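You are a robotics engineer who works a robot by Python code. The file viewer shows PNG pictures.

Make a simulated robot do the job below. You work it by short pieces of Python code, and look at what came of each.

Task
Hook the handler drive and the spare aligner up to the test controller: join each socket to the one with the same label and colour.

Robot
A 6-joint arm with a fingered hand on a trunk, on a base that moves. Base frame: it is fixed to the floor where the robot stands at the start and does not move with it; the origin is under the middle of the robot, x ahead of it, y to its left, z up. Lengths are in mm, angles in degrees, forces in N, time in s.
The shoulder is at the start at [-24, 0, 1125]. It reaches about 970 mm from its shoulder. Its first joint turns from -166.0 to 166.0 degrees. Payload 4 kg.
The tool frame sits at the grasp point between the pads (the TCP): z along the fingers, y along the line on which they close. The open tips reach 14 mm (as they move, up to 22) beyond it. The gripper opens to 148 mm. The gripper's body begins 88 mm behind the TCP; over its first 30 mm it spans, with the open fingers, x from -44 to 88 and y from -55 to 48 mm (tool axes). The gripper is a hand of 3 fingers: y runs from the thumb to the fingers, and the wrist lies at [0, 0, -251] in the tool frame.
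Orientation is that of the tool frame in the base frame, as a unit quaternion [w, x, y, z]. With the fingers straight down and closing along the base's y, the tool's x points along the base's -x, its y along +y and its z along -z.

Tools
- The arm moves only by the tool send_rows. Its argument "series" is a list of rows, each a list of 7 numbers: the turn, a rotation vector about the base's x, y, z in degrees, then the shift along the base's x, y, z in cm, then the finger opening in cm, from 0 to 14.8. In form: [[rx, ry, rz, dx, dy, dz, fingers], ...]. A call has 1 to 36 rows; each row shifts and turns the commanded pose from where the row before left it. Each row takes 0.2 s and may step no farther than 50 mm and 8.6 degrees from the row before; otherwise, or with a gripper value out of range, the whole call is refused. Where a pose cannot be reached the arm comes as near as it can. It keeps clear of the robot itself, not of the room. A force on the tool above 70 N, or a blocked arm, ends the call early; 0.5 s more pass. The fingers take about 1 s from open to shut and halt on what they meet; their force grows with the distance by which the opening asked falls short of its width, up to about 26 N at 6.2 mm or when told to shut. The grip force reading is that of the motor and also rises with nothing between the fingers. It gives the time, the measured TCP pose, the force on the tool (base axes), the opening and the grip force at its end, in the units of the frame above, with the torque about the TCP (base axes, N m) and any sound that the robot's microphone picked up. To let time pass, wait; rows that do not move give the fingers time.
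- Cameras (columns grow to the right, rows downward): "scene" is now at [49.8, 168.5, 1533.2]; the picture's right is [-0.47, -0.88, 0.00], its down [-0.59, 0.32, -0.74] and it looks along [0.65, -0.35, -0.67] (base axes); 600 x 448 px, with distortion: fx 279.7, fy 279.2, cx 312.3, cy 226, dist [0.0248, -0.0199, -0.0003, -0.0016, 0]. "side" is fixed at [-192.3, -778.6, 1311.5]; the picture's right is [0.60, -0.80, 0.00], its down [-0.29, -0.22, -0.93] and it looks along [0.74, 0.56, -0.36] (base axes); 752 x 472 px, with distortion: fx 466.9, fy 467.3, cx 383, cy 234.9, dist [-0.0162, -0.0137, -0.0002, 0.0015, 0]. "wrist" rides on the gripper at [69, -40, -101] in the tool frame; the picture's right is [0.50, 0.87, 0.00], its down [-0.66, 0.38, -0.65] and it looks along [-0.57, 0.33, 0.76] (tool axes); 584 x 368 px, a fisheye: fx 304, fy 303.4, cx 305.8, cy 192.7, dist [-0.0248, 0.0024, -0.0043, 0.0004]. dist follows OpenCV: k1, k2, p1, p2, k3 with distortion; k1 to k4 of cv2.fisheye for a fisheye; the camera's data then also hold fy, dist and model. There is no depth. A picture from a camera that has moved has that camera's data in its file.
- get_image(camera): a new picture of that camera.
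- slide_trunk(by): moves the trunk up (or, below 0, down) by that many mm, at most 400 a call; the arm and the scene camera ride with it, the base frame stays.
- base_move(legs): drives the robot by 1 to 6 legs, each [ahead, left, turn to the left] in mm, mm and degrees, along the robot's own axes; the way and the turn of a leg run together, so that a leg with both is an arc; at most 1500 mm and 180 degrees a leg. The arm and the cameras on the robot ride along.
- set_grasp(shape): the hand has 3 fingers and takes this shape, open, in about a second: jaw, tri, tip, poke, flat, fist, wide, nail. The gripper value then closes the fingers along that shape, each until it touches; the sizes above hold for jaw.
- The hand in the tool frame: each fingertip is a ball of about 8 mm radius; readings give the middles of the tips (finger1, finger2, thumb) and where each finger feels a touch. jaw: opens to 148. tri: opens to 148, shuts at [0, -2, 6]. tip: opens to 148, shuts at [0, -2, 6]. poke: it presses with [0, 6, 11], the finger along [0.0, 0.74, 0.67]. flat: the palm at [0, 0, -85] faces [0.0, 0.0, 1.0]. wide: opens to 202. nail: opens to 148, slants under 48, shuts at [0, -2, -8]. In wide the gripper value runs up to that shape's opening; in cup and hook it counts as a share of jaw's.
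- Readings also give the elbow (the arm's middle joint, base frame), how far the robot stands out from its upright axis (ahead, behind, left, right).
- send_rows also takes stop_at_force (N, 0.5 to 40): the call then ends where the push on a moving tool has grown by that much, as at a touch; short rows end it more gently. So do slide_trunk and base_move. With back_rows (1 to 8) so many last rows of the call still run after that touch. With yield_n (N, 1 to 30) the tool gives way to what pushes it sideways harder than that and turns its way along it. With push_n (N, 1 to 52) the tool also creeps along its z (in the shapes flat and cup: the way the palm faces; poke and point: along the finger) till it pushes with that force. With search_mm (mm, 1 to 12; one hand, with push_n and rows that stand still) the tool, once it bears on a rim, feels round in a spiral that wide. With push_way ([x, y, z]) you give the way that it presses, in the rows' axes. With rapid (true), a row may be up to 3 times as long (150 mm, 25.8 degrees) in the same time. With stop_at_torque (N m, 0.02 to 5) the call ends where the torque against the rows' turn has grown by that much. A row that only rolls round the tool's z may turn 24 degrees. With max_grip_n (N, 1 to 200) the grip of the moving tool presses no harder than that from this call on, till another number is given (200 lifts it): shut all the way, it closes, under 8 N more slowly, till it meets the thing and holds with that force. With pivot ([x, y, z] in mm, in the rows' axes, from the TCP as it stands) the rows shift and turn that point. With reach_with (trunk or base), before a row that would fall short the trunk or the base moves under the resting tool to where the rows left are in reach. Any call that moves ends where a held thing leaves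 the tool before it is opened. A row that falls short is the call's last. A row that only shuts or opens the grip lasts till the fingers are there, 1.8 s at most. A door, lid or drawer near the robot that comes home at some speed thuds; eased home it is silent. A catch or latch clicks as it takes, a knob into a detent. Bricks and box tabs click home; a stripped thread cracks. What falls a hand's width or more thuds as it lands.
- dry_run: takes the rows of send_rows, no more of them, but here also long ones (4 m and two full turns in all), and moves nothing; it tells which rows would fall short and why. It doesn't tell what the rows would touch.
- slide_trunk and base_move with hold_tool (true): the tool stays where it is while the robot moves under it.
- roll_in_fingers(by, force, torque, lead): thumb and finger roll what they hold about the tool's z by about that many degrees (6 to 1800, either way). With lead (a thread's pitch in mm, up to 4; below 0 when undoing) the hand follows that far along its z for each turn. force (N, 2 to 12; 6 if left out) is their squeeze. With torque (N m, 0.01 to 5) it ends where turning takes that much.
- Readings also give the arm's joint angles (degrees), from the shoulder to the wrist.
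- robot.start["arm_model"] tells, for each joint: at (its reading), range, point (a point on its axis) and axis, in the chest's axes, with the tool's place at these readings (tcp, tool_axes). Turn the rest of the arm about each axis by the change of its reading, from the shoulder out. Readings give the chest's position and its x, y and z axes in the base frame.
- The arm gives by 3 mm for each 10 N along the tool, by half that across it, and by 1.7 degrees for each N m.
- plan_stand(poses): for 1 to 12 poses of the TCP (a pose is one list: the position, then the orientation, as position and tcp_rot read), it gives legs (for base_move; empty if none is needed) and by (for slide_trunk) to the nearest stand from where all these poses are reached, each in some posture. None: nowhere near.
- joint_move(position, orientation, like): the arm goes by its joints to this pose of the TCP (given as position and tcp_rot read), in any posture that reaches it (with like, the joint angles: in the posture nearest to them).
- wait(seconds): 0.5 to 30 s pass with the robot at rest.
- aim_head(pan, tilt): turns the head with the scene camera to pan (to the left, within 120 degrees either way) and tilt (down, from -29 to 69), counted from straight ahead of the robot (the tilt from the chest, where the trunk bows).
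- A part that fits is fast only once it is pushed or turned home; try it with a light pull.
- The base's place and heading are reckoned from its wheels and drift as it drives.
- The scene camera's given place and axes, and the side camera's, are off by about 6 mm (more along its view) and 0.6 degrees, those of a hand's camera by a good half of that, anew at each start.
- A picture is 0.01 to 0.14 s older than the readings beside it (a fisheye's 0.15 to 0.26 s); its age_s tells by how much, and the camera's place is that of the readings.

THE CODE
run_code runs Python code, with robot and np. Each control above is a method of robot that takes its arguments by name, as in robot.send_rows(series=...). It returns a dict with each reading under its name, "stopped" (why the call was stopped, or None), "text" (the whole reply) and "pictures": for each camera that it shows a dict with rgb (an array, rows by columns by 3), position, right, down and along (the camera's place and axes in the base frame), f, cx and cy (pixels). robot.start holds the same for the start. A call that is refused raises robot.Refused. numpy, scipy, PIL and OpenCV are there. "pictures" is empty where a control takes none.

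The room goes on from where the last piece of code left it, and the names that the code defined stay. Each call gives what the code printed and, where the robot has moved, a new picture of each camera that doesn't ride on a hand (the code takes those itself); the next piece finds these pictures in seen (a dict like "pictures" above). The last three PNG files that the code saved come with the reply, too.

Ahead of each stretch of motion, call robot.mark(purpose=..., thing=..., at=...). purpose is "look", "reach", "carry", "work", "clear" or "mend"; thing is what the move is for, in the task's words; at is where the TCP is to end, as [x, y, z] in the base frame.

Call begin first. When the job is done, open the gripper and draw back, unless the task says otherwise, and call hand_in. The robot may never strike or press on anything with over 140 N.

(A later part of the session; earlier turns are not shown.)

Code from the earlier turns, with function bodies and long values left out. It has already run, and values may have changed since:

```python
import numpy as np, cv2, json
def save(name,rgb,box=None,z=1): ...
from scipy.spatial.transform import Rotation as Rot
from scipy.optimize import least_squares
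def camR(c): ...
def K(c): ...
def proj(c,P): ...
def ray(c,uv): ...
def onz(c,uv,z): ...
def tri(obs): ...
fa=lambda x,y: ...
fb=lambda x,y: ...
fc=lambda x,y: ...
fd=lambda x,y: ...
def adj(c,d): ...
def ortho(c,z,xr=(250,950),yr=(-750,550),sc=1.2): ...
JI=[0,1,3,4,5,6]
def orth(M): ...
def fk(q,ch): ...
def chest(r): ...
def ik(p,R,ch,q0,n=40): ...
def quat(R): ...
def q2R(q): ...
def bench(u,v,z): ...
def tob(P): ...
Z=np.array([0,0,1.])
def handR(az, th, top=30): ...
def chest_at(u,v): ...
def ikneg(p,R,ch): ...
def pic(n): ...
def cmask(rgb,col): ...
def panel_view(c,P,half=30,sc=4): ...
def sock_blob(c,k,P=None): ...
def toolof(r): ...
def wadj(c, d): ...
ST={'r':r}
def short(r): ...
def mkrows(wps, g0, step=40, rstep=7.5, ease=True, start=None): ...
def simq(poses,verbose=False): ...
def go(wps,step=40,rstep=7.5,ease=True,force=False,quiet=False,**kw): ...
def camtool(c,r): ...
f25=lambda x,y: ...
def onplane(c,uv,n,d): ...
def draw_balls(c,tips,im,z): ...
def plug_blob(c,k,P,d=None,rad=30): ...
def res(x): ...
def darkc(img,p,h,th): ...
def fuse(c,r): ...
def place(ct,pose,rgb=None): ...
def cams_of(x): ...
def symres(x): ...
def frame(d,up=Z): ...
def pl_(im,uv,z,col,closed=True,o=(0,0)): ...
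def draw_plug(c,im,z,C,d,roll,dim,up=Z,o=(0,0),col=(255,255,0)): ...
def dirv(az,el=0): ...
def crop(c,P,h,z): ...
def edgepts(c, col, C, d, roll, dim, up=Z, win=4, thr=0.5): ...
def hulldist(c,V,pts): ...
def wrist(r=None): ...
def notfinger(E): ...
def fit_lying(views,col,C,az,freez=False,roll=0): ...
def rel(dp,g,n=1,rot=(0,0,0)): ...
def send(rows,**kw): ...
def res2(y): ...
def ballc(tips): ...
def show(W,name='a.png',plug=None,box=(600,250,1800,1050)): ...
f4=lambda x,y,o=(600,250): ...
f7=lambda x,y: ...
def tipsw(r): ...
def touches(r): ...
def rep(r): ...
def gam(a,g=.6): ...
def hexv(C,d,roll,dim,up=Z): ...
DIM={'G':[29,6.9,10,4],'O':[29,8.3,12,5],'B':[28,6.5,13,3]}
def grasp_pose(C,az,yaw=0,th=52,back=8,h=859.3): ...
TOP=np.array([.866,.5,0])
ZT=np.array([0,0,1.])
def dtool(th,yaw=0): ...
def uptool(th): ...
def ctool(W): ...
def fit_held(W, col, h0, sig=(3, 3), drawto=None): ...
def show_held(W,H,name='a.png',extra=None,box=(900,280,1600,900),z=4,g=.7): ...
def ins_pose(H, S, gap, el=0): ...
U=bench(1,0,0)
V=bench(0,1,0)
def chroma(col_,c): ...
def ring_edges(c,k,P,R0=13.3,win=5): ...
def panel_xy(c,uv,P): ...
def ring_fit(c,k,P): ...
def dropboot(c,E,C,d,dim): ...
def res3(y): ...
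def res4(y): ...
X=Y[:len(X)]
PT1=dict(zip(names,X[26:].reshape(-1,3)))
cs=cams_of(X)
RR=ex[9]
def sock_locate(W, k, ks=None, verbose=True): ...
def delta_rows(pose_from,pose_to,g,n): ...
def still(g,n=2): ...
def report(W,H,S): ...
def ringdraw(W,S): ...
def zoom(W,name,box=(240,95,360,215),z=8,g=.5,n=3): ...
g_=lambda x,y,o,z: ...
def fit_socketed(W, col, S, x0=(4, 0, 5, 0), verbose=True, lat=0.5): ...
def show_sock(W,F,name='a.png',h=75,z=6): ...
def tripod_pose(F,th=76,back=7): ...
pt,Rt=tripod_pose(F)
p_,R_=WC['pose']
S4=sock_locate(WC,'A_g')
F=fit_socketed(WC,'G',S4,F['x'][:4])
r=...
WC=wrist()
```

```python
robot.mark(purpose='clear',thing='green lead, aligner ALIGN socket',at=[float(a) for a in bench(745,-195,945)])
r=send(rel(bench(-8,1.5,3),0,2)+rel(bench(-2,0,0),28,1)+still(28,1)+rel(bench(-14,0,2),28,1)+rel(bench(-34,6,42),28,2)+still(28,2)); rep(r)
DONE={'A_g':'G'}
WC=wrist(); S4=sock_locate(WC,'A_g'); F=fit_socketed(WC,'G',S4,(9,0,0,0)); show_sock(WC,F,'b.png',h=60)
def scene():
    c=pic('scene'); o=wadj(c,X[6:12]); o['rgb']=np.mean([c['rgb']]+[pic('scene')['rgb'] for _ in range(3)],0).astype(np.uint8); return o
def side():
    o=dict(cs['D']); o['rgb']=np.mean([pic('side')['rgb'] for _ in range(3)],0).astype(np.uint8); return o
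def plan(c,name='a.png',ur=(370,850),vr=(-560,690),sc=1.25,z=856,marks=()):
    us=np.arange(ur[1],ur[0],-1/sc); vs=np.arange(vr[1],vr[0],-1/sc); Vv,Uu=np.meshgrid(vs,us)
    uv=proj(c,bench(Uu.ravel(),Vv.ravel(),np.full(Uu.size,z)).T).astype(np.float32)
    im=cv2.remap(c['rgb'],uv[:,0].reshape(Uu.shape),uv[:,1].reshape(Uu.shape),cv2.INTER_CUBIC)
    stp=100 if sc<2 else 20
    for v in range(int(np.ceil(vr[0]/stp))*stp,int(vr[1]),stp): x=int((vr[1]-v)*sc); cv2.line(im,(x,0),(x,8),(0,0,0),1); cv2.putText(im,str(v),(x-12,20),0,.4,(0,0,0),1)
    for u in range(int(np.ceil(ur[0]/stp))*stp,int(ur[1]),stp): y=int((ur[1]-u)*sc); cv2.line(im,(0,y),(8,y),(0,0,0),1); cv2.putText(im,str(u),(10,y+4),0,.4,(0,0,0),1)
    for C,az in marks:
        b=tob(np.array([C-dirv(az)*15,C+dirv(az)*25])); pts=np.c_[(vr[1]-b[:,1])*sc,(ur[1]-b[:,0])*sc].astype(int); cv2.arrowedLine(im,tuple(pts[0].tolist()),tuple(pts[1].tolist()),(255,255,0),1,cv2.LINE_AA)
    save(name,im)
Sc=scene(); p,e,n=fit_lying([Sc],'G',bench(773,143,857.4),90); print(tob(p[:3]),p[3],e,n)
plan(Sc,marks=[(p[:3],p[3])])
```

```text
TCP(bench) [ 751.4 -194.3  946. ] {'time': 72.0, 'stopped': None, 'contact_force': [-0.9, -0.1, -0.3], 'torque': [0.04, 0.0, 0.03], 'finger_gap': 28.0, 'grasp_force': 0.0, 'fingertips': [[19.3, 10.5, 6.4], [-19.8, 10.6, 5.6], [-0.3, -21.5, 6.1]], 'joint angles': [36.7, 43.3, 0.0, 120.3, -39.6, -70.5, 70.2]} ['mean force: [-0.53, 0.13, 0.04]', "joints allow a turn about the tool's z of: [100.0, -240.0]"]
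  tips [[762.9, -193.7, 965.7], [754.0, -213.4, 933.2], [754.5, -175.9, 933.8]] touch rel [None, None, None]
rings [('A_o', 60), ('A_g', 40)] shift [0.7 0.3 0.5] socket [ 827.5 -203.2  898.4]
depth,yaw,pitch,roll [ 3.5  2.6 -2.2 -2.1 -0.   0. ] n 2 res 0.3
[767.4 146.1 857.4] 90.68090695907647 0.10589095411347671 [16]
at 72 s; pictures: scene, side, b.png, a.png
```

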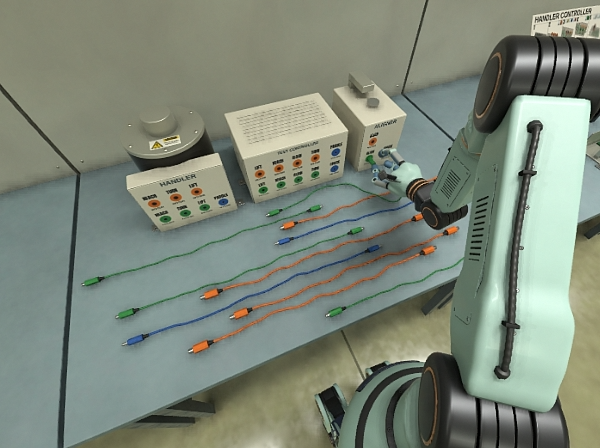

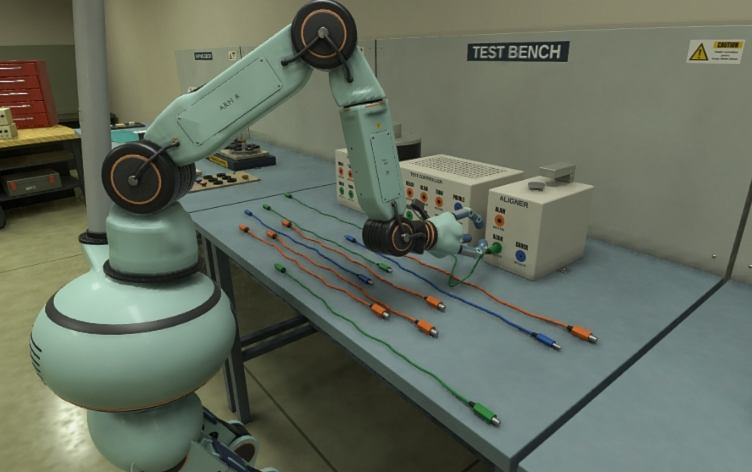

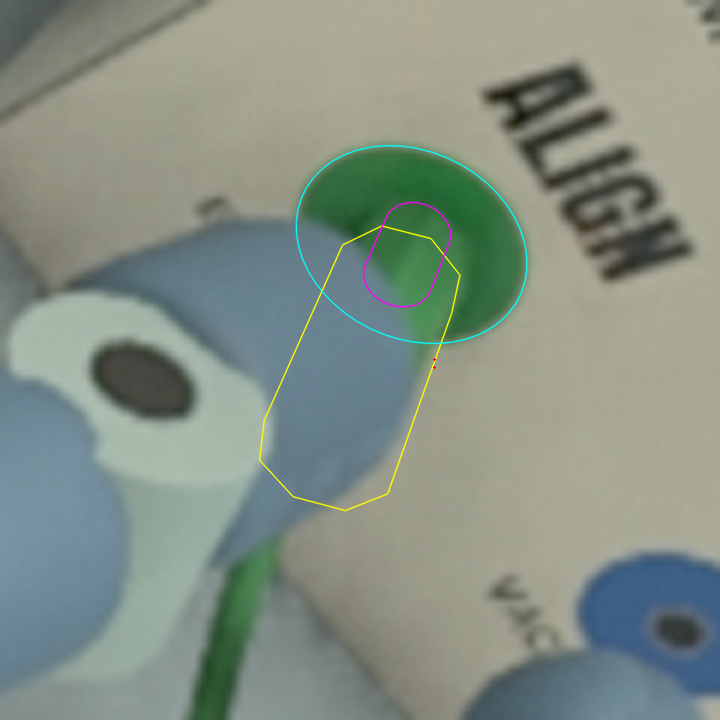

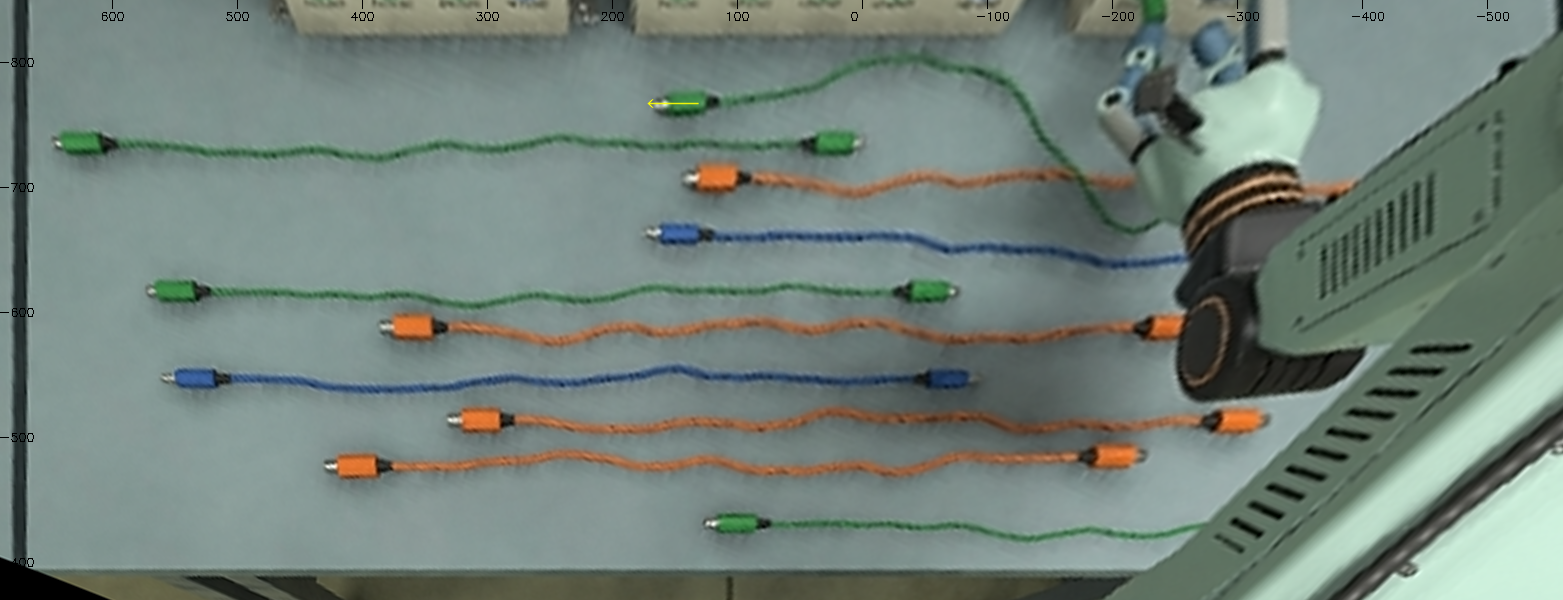

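```python
for nm,uv in(('A tr',(1113,370)),('A tl',(847,298)),('C tr',(755,275)),('C tl',(348,172)),('H tr',(287,158)),('H tl',(77,98))):
    print(nm,tob(onplane(cs['D'],fb(*uv),U,826.8)),end='; ')
BOX=[((826.8,-305,850),(1000,-167,1016)),((826.8,-118,850),(1020,188,1016)),((826.8,230,850),(1060,458,1016))]
def hand_spheres(g):
    r_=8+g/2; out=[]
    for az in(30,150,-90):
        e=np.array([np.cos(np.radians(az)),np.sin(np.radians(az)),0]); J=[(r_,6,9.5),(r_+16,-8,9.5),(57+(r_-22)*.35,-38,10),(40,-90,11)]
        for a,b in zip(J[:-1],J[1:]):
            for t in(0,.33,.66): q=np.array(a)*(1-t)+np.array(b)*t; out.append([*(e*q[0]+ZT*q[1]),q[2]])
        out.append([*(e*30-ZT*103),20])
    out+=[[0,0,-115,42],[0,0,-145,38],[0,0,-178,37],[0,0,-210,42],[71,-41,-108,21],[50,-29,-122,12]]
    return np.array(out)
def clearance(P,Rm,g,q=None,skip=()):
    hs=hand_spheres(g); C=hs[:,:3]@Rm.T+P; rad=hs[:,3]
    if q is not None:
        _,_,pts,ax=fk(q,chest(ST['r'])); ex_=[pts[4]+ax[4]*25,pts[4]-ax[4]*25]+[pts[4]+(pts[3]-pts[4])*t for t in(.25,.5)]
        C=np.vstack([C,ex_]); rad=np.r_[rad,42,42,45,45]
    B=tob(C); o={}
    d=np.min([np.linalg.norm(np.maximum(0,np.maximum(np.array(lo)-B,B-np.array(hi))),axis=1)-rad for lo,hi in BOX],0); o['box']=(d.min(),d.argmin())
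    d=B[:,2]-rad-850.5; o['table']=(d.min(),d.argmin()); o['plug']=(99,0)
    for k in DONE:
        if k in skip: continue
        b=tob(PT1[k])
        for u0,u1,rr in((b[0]-24,b[0],DIM[DONE[k]][1]+.5),(b[0]-42,b[0],4.5)):
            d=np.linalg.norm(np.c_[np.maximum(0,u0-B[:,0]),B[:,1]-b[1],B[:,2]-b[2]],axis=1)-rad-rr
            if d.min()<o['plug'][0]: o['plug']=(d.min(),d.argmin(),k)
    return o
def checkpath(wps,step=40,rstep=7.5,skip=(),verbose=True):
    rows,poses=mkrows(wps,ST['g'],step,rstep); q=np.array(ST['r']['joint angles'])[JI]; ch=chest(ST['r']); worst={}; qs=[]
    for i,((P,Rm),row) in enumerate(zip(poses,rows)):
        q,e=ik(P,Rm,ch,q); qs.append(q); o=clearance(P,Rm,row[6]*10,q,skip)
        for k,v in o.items():
            if k not in worst or v[0]<worst[k][0]: worst[k]=(round(float(v[0]),1),'row',i,*v[1:])
    qs=np.array(qs)
    if verbose: print(len(rows),'rows',worst,'J4',qs[:,3].min().round(),qs[:,3].max().round(),'J5',qs[:,4].max().round(),'J6',qs[:,5].min().round(),qs[:,5].max().round(),'maxstep',np.abs(np.diff(qs,axis=0)).max().round() if len(qs)>1 else 0)
    return worst
PIN=np.array([-7.7*.866,-7.7*.5,5.6])
def grasp_pose(C,az,yaw=0,th=52,back=8,h=859.6):
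    R=handR(az+yaw,th); pin=C-back*dirv(az); pin[2]=h; return pin-R@PIN,R
print()
for yaw in(0,-6,-10,-14):
    pg,Rg=grasp_pose(bench(767.4,144,857.4),91,yaw); q,e=ikneg(pg,Rg,chest(ST['r'])); print(yaw,tob(pg),q,clearance(pg,Rg,28,q))
```

```text
A tr [ 826.8 -305.5 1026.3]; A tl [ 826.8 -169.3 1027.6]; C tr [ 826.8 -115.5 1027.3]; C tl [ 826.8  179.8 1026.2]; H tr [ 826.8  234.5 1025.2]; H tl [ 826.8  451.1 1028.9]; 
0 [767.5 136.3 869.1] [  10.8   54.6   78.9 -122.7  -68.9  101. ] {'box': (np.float64(-0.9187569103577289), np.int64(16)), 'table': (np.float64(-3.2468335680119935), np.int64(10)), 'plug': (99, 0)}
-6 [767.6 136.3 869.1] [  11.1   52.3   84.5 -117.7  -64.4   99.9] {'box': (np.float64(4.195215909026615), np.int64(16)), 'table': (np.float64(-3.2468335680119935), np.int64(10)), 'plug': (99, 0)}
-10 [767.6 136.3 869.1] [  11.2   50.9   88.  -114.   -61.5   98.9] {'box': (np.float64(7.882521390169245), np.int64(16)), 'table': (np.float64(-3.2468335680119935), np.int64(10)), 'plug': (99, 0)}
-14 [767.6 136.3 869.1] [  11.2   49.5   91.5 -110.1  -58.8   97.8] {'box': (np.float64(11.771415642817601), np.int64(16)), 'table': (np.float64(-3.2468335680119935), np.int64(10)), 'plug': (99, 0)}
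at 72 s; pictures: none, as the robot has not moved
```

```python
BOX=[((826.8,-306,850),(1000,-167,1028)),((826.8,-117,850),(1020,184,1028)),((826.8,232,850),(1060,456,1028))]
def short(r):
    extra=[l for l in r['text'].split('\n') if l.split(':')[0] in('heard','mean force')]
    print('t',r['time'],'TCP',tob(r['position']),'F',tob(r['contact_force']),'gap',r['finger_gap'],'grip',r['grasp_force'],extra,r['stopped'] or '')
def go(wps,step=40,rstep=7.5,hold=2,skip=(),minbox=3,**kw):
    w=checkpath(wps,step,rstep,skip)
    rows,poses=mkrows(wps,ST['g'],step,rstep)
    if not simq(poses) or w['box'][0]<minbox or w['plug'][0]<0 or w['table'][0]<-4: raise RuntimeError('path check')
    rows+=still(wps[-1][2],hold) if hold else []
    return send(rows,**kw)
def hover_pose(C,az,yaw):
    pg,Rg=grasp_pose(C,az,yaw); return pg-20*dirv(az+yaw)+18*Z,Rg
def measure(col,C,az,name='a.png'):
    W=wrist(); p=np.r_[C,az]; dim=DIM[col]
    for win in(12,6,4,3):
        E=edgepts(W,col,p[:3],dirv(p[3]),0,dim,win=win); E=dropboot(W,E[notfinger(E)],p[:3],dirv(p[3]),dim)
        so=least_squares(lambda p:np.r_[hulldist(W,hexv(p[:3],dirv(p[3]),0,dim),E[:,:2]),(p[2]-C[2])*50],p,loss='soft_l1' if win>5 else 'cauchy',f_scale=.5); p=so.x
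    print('plug',tob(p[:3]),round(p[3],1),'moved',tob(p[:3]-C),'n',len(E),'res',np.median(np.abs(so.fun)).round(2))
    im,o=crop(W,p[:3],70,5); im=gam(im,.7); draw_plug(W,im,5,p[:3],dirv(p[3]),0,dim,o=o)
    for e in E: cv2.circle(im,tuple(np.round((e[:2]-o+.5)*5-.5).astype(int).tolist()),1,(255,0,0),-1)
    save(name,im); ST['W']=W; return p[:3],p[3]
Cg,az,yaw=bench(767.4,145,857.4),91,-10
ph,Rh=hover_pose(Cg,az,yaw)
robot.mark(purpose='reach',thing='green lead for ALIGN, left plug',at=[float(a) for a in grasp_pose(Cg,az,yaw)[0]])
r=go([(bench(735,-90,955),handR(22,64),28),(bench(740,40,935),handR(62,54),28),(ph,Rh,28)])
Cg,az=measure('G',Cg,az)
```

```text
13 rows {'box': (11.0, 'row', 12, np.int64(16)), 'table': (14.8, 'row', 12, np.int64(10)), 'plug': (37.5, 'row', 0, np.int64(10), 'A_g')} J4 -116.0 -43.0 J5 -58.0 J6 71.0 100.0 maxstep 7.0
t 75.1 TCP [765.4 115.6 884.6] F [-0.2  0.1  0.4] gap 28.0 grip 0.1 ['mean force: [-0.15, -0.26, -0.09]'] 
plug [765.1 143.2 857.4] 93.2 moved [-2.3 -1.8 -0. ] n 97 res 0.27
at 75 s; pictures: scene, side, a.png
```

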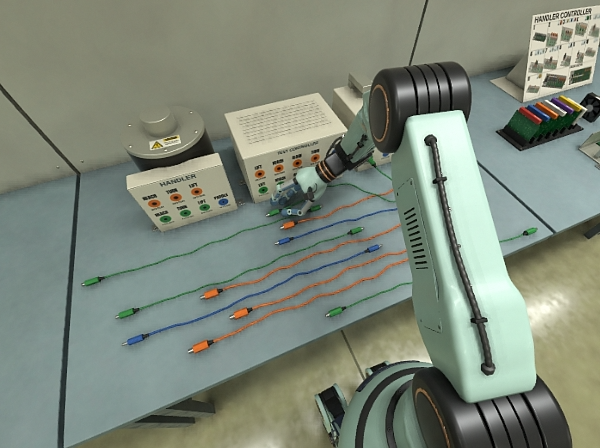

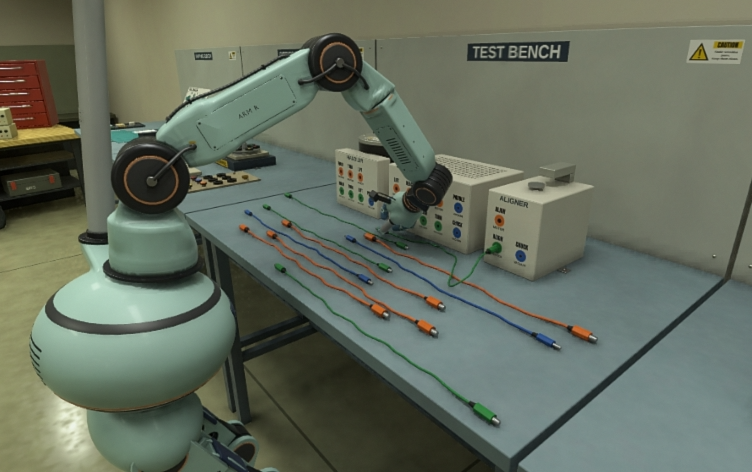

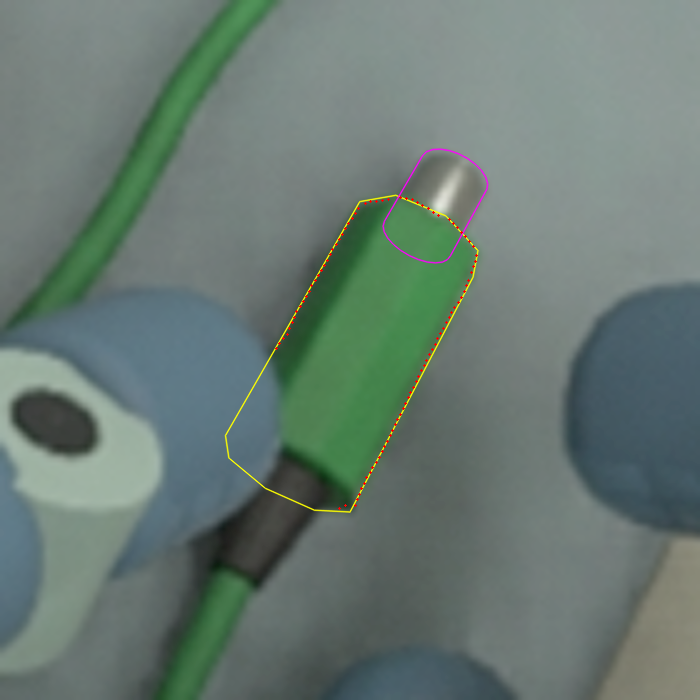

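```python
GOPEN={'G':28,'B':28,'O':32}; GSHUT={'G':14,'B':14,'O':17}; RG={'G':15.4,'B':15.0,'O':17.2}
def grasp_pose(C,az,yaw=0,th=52,back=8,h=859.6,col='G'):
    R=handR(az+yaw,th); pin=C-back*dirv(az); pin[2]=h; return pin-R@(-RG[col]/2*TOP+5.6*ZT),R
def meanF(r):
    l=[x for x in r['text'].split('\n') if x.startswith('mean force')]
    return np.array(eval(l[0].split(':')[1])) if l else np.array(r['contact_force'])
def grab(col,C,az,yaw=0,back=8):
    g=GOPEN[col]; pg,Rg=grasp_pose(C,az,yaw,col=col,back=back); p0,R0=ST['pose']; d=pg+Z*0.9-p0
    rv=np.degrees(Rot.from_matrix(Rg@R0.T).as_rotvec())
    r=send(rel(np.r_[d[:2]*.85,d[2]*.45],g,1,rv*.8) if np.linalg.norm(rv)<10 else rel(np.r_[d[:2]*.85,d[2]*.45],g,2,rv*.8),) if False else None
    n=1 if np.linalg.norm(rv)<9 else 2
    r=send(rel(np.r_[d[:2]*.75,d[2]*.35],g,n,rv*.8)+rel(np.r_[d[:2]*.25,d[2]*.35],g,1,rv*.2)+rel((0,0,d[2]*.3),g,2)+still(g,2))
    for i in range(3):
        Fz=meanF(r)[2]
        if Fz>1.0: break
        r=send(rel(-Z*1.5,g,1)+still(g,2))
    rep(r)
    dz=float(np.clip(-0.7-(3.3-Fz)/1.7,-2.2,2))
    r=send(rel(Z*dz,GSHUT[col])+still(GSHUT[col],3),max_grip_n=3); rep(r)
    W=wrist(); H=fit_held(W,col,[back+1.5,0,-2.5,52,-yaw*.5,0],sig=(2,6)); show_held(W,H,'a.png'); ST['H']=H
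    return H
H=grab('G',Cg,az,84-az)
```

```text
t 76.6 TCP [763.9 135.5 871.5] F [ 0.4 -0.1  1.4] gap 28.0 grip 0.1 ['mean force: [-0.2, -0.12, 1.03]'] 
  tips [[765.3, 154.0, 884.9], [782.6, 130.6, 858.8], [745.9, 135.7, 859.6]] touch rel [None, None, [1.0, 3.3, -10.0]]
t 77.7 TCP [764.9 135.6 870.4] F [ 0.2 -0.4 -0.1] gap 16.6 grip 3.6 ['mean force: [0.37, -0.24, 0.53]'] 
  tips [[766.9, 146.0, 876.8], [778.4, 133.5, 861.0], [752.4, 137.2, 860.5]] touch rel [None, [-7.0, 0.8, -0.6], [6.8, 0.3, 1.1]]
held [10.5  0.2 -3.1 54.8  9.1 -1.2] n 56 res 0.19
at 78 s; pictures: scene, side, a.png
```

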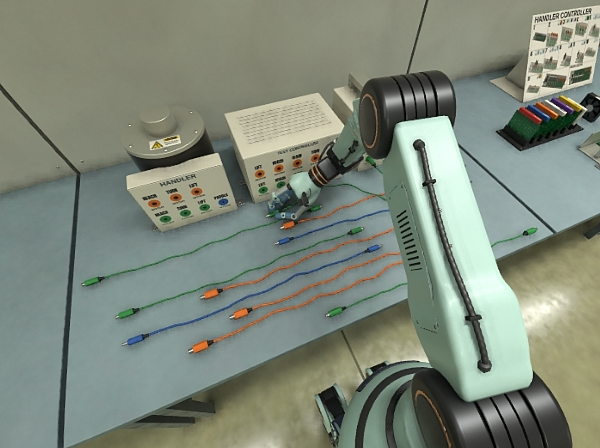

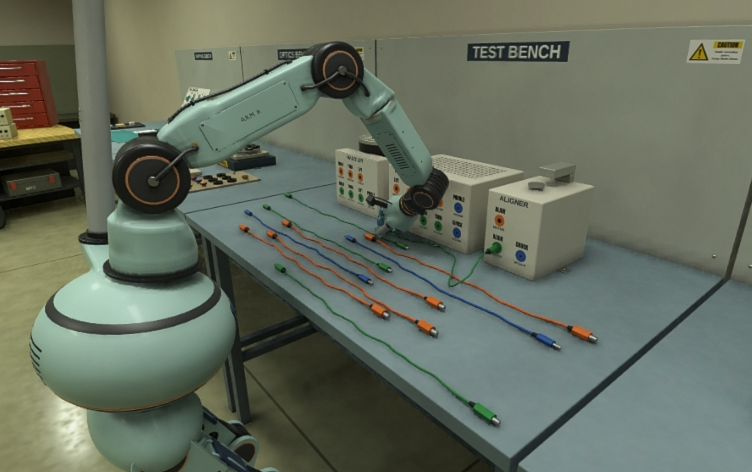

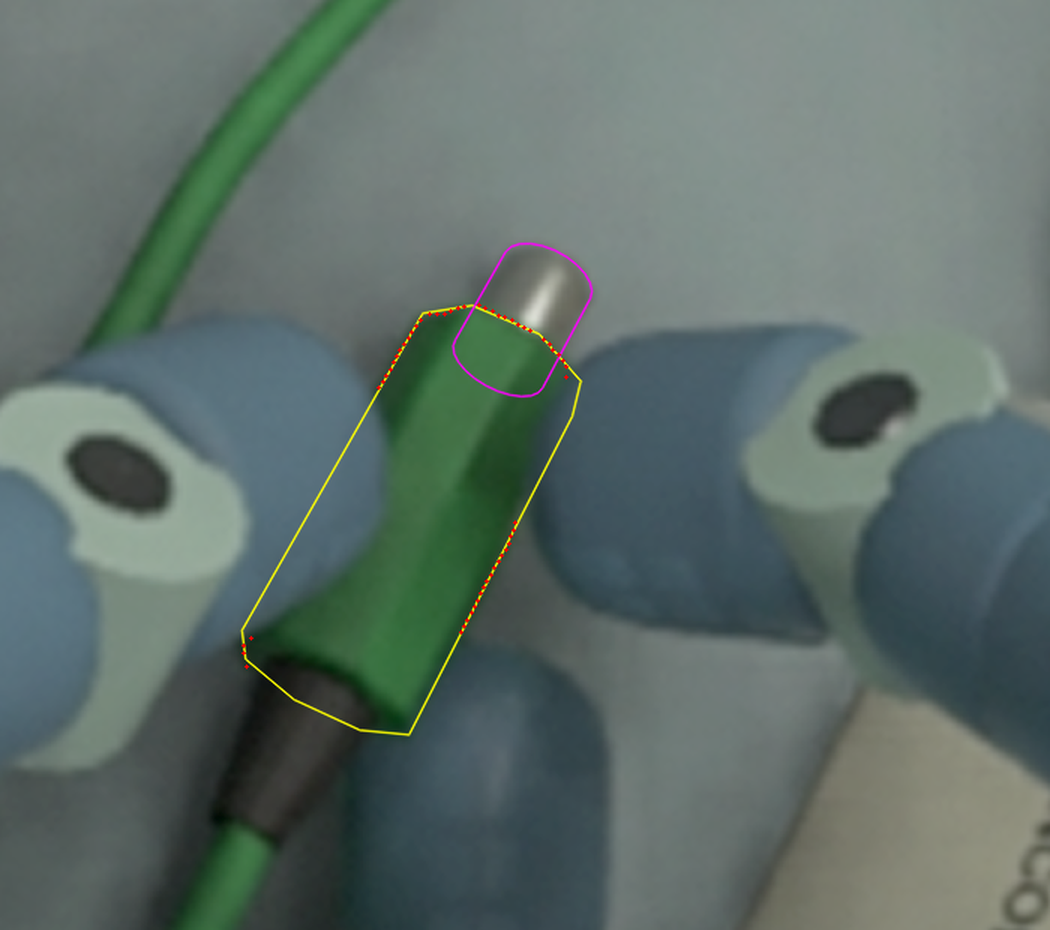

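```python
def heldnow(W,H,name='a.png',S=None):
    H=fit_held(W,H['col'],H['h']*[1,0,1,1,1,0],sig=(2.5,3)); ST['H']=H
    show_held(W,H,name,ringdraw(W,S) if S is not None else None); return H
def carry(H,k,via,thing,gap=18):
    g=GSHUT[H['col']]; pp,Rp=ins_pose(H,PT1[k],gap); p0,R0=toolof(ST['r'])
    robot.mark(purpose='carry',thing=thing,at=[float(a) for a in ins_pose(H,PT1[k],-3)[0]])
    r=go([(p0+Z*22,R0,g)]+[(P,Rm,g) for P,Rm in via]+[(pp,Rp,g)],step=32,rstep=7); rep(r)
    W=wrist(); S=sock_locate(W,k); H=heldnow(W,H,S=S); report(W,H,S); ST['W']=W; ST['S']=S
    save('b.png',W['rgb'],None,2); return H,S
H,S=carry(H,'C_gA',[(bench(752,105,922),handR(55,52)),(bench(748,62,922),handR(12,52))],'green lead, controller ALIGN socket')
```

```text
15 rows {'box': (10.0, 'row', 0, np.int64(16)), 'table': (20.0, 'row', 0, np.int64(20)), 'plug': (99.0, 'row', 0, 0)} J4 -117.0 14.0 J5 -40.0 J6 57.0 100.0 maxstep 12.0
t 81.2 TCP [772.4  40.7 910. ] F [0.1 0.6 0.1] gap 15.4 grip 3.1 ['mean force: [0.01, 0.09, -0.31]'] 
  tips [[782.5, 38.2, 916.8], [770.3, 27.2, 900.6], [775.0, 53.2, 900.2]] touch rel [None, [1.0, 6.7, -0.4], [-1.4, -6.2, 0.0]]
rings [('C_oA', 60), ('C_gR', 32), ('C_gA', 57), ('C_oT', 55)] shift [-1.3  1.6  1.1] socket [825.6  41.4 899.1]
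held [11.1  0.  -3.1 54.1  6.2  1.9] n 44 res 0.17
tip-socket [-17.7  -3.5  -1.5] axis [57.2 -2.8  0.5]
at 81 s; pictures: scene, side, a.png, b.png
```

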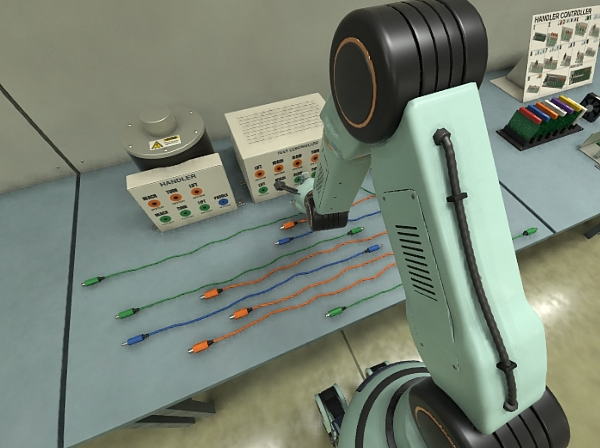

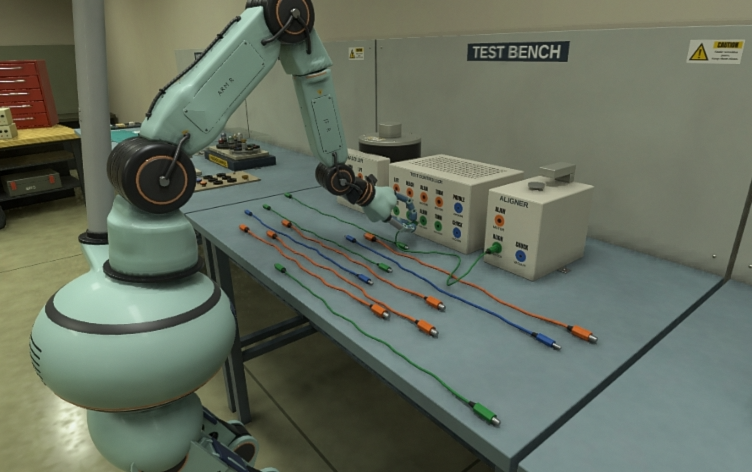

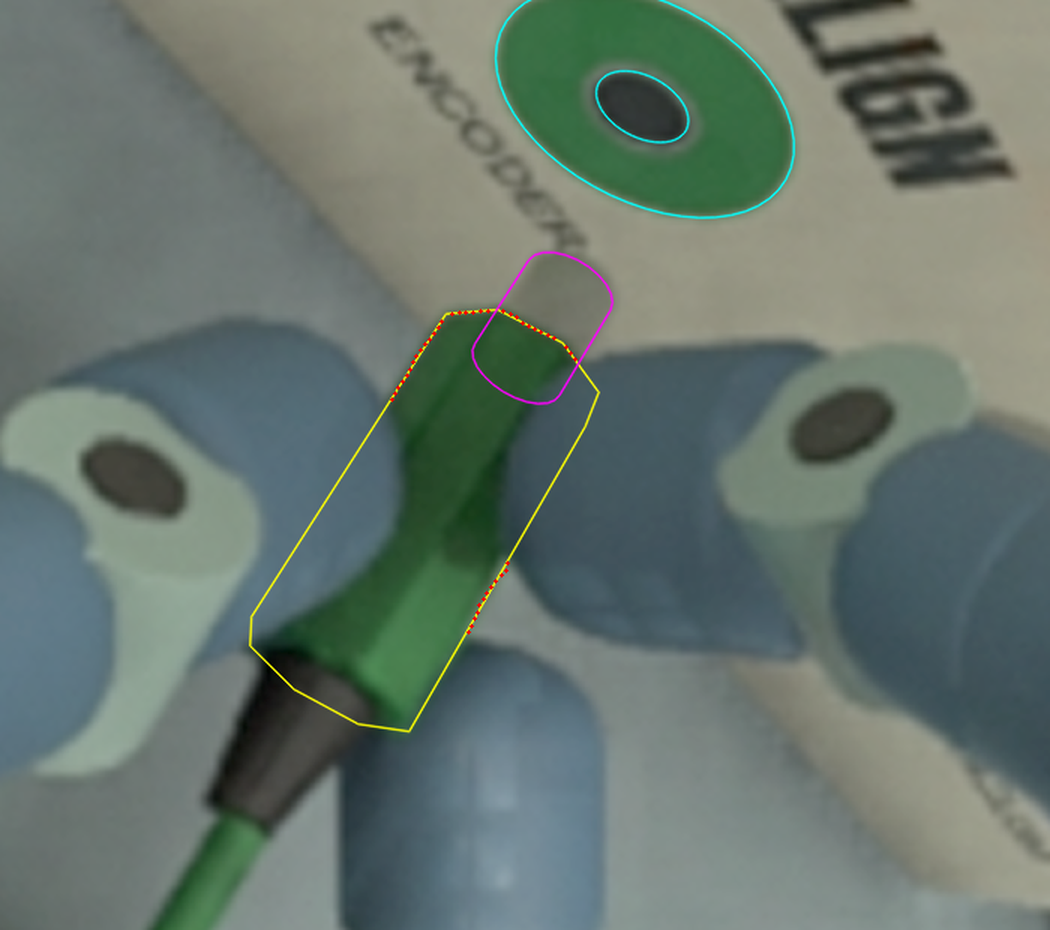

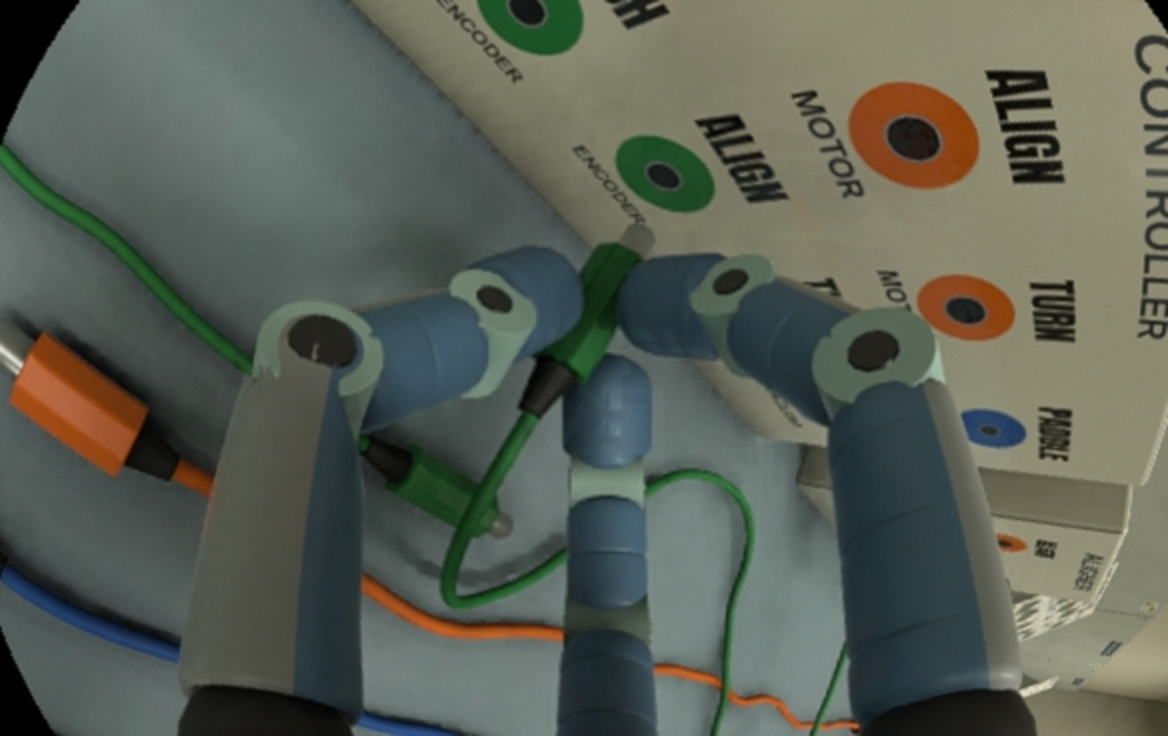

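```python
def enter(H,k,thing,deep=3.8):
    g=GSHUT[H['col']]; W=ST['W']; S=ST['S']
    robot.mark(purpose='work',thing=thing,at=[float(a) for a in ins_pose(H,S,-3)[0]])
    r=send(delta_rows(W['pose'],ins_pose(H,S,4),g,3)+still(g))
    W=wrist(); S2=sock_locate(W,k); H2=fit_held(W,H['col'],H['h']*[1,0,1,1,1,0],sig=(1.5,1.5)); report(W,H2,S2); show_held(W,H2,'a.png',ringdraw(W,S2))
    p_,R_=W['pose']; e=tob(S2-p_-R_@(H2['tip']+H['tip'])/2)
    if np.hypot(e[1],e[2])>3.5: print('large offset',e); return H2,None
    r=send(rel(bench(min(1,e[0]-1.5),e[1],e[2]),g,1)+rel(U*(e[0]-min(1,e[0]-1.5)+deep),g,5)+still(g,2)); rep(r)
    W=wrist(); S3=sock_locate(W,k); H3=fit_held(W,H['col'],H2['h']*[1,0,1,1,1,0]-[1,0,0,0,0,0],sig=(3,3)); report(W,H3,S3); show_held(W,H3,'b.png',ringdraw(W,S3))
    ST['W']=W; ST['S']=S3; ST['H']=H3; return H3,S3
H,S=enter(H,'C_gA','green lead, controller ALIGN socket')
```

```text
t 82.4 TCP [786.5  41.9 911. ] F [-0.2  0.  -1.1] gap 15.3 grip 2.8 ['mean force: [0.4, -0.02, -0.49]'] 
rings [('C_oA', 60), ('C_gR', 41), ('C_gA', 37), ('C_oT', 35)] shift [0.4 0.9 1.5] socket [827.2  40.7 899.4]
held [11.3 -0.  -3.3 53.9  5.8  1.3] n 45 res 0.18
tip-socket [-4.4 -0.3 -1.1] axis [57.3 -0.5  0.1]
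t 84.5 TCP [795.   41.2 912.6] F [-0.3 -0.2 -0.1] gap 13.5 grip 0.1 ['mean force: [-0.21, -0.19, -0.47]'] stopped in row 8: the held thing left the tool; the commanded pose is now the measured one
  tips [[808.2, 37.8, 920.7], [794.2, 27.7, 903.0], [797.0, 53.7, 902.7]] touch rel [None, None, None]
rings [('C_oA', 60), ('C_gR', 45), ('C_oT', 23)] shift [-0.8  0.2  0.9] socket [826.1  40.1 899. ]
held [ 7.2 -0.1 -2.1 53.4  5.2  1.1] n 13 res 0.66
tip-socket [ 1.9 -1.2  1.6] axis [57.3 -1.1  0.7]
at 84 s; pictures: scene, side, a.png, b.png
```

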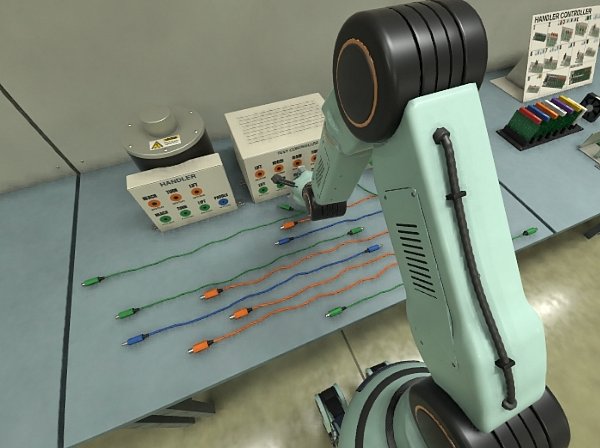

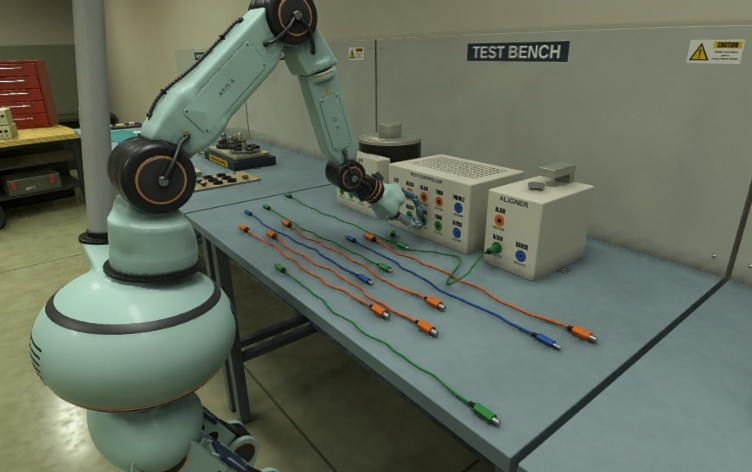

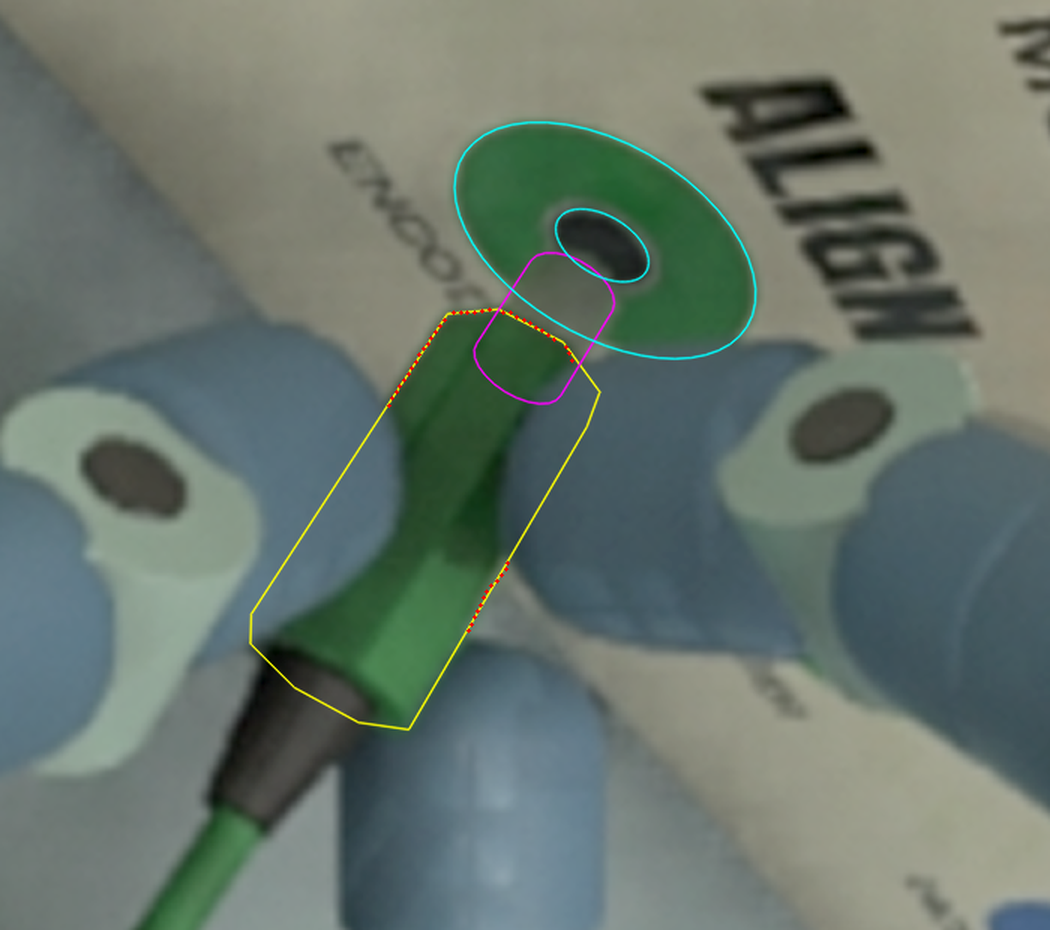

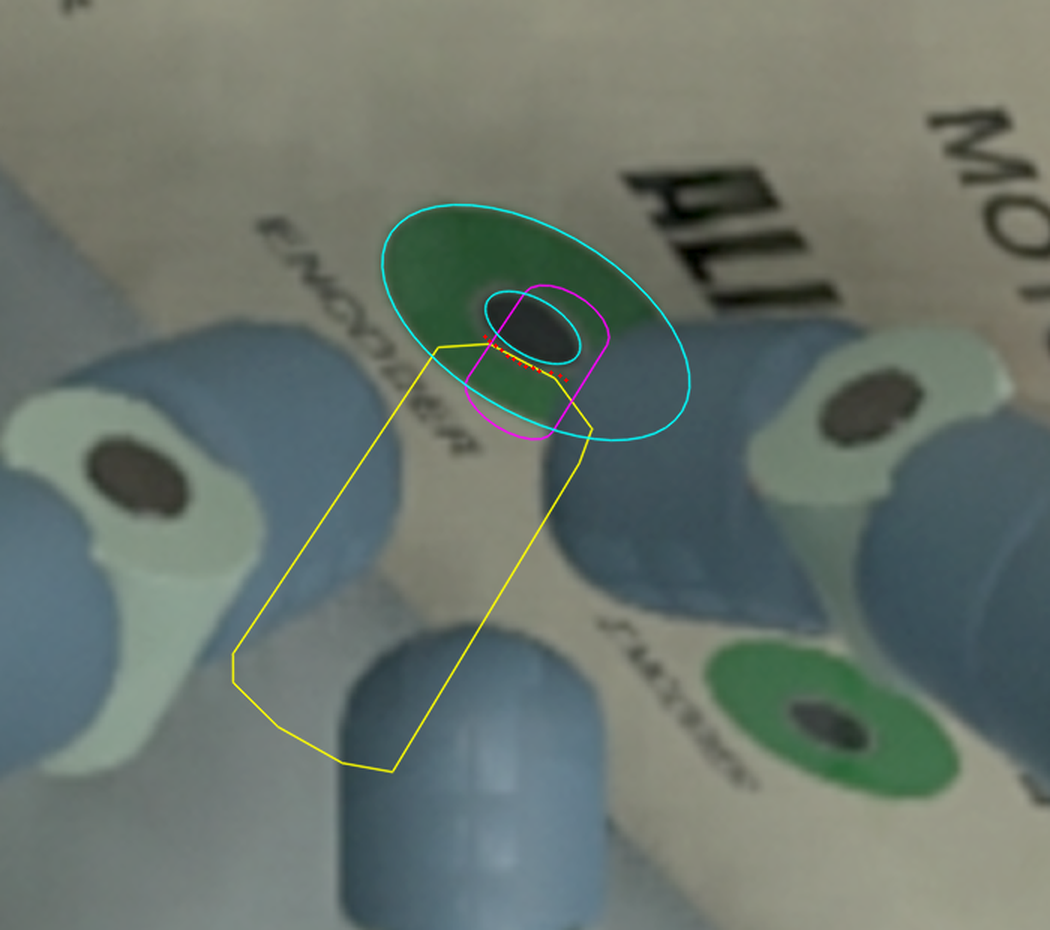

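```python
W=wrist(); save('a.png',W['rgb'],None,2.4); Sc=scene(); plan(Sc,'b.png',ur=(620,850),vr=(-120,260),sc=3.5); Dd=side(); save('c.png',Dd['rgb'],(350,190,510,300),8)
```

```text
at 84 s; pictures: a.png, b.png, c.png
```

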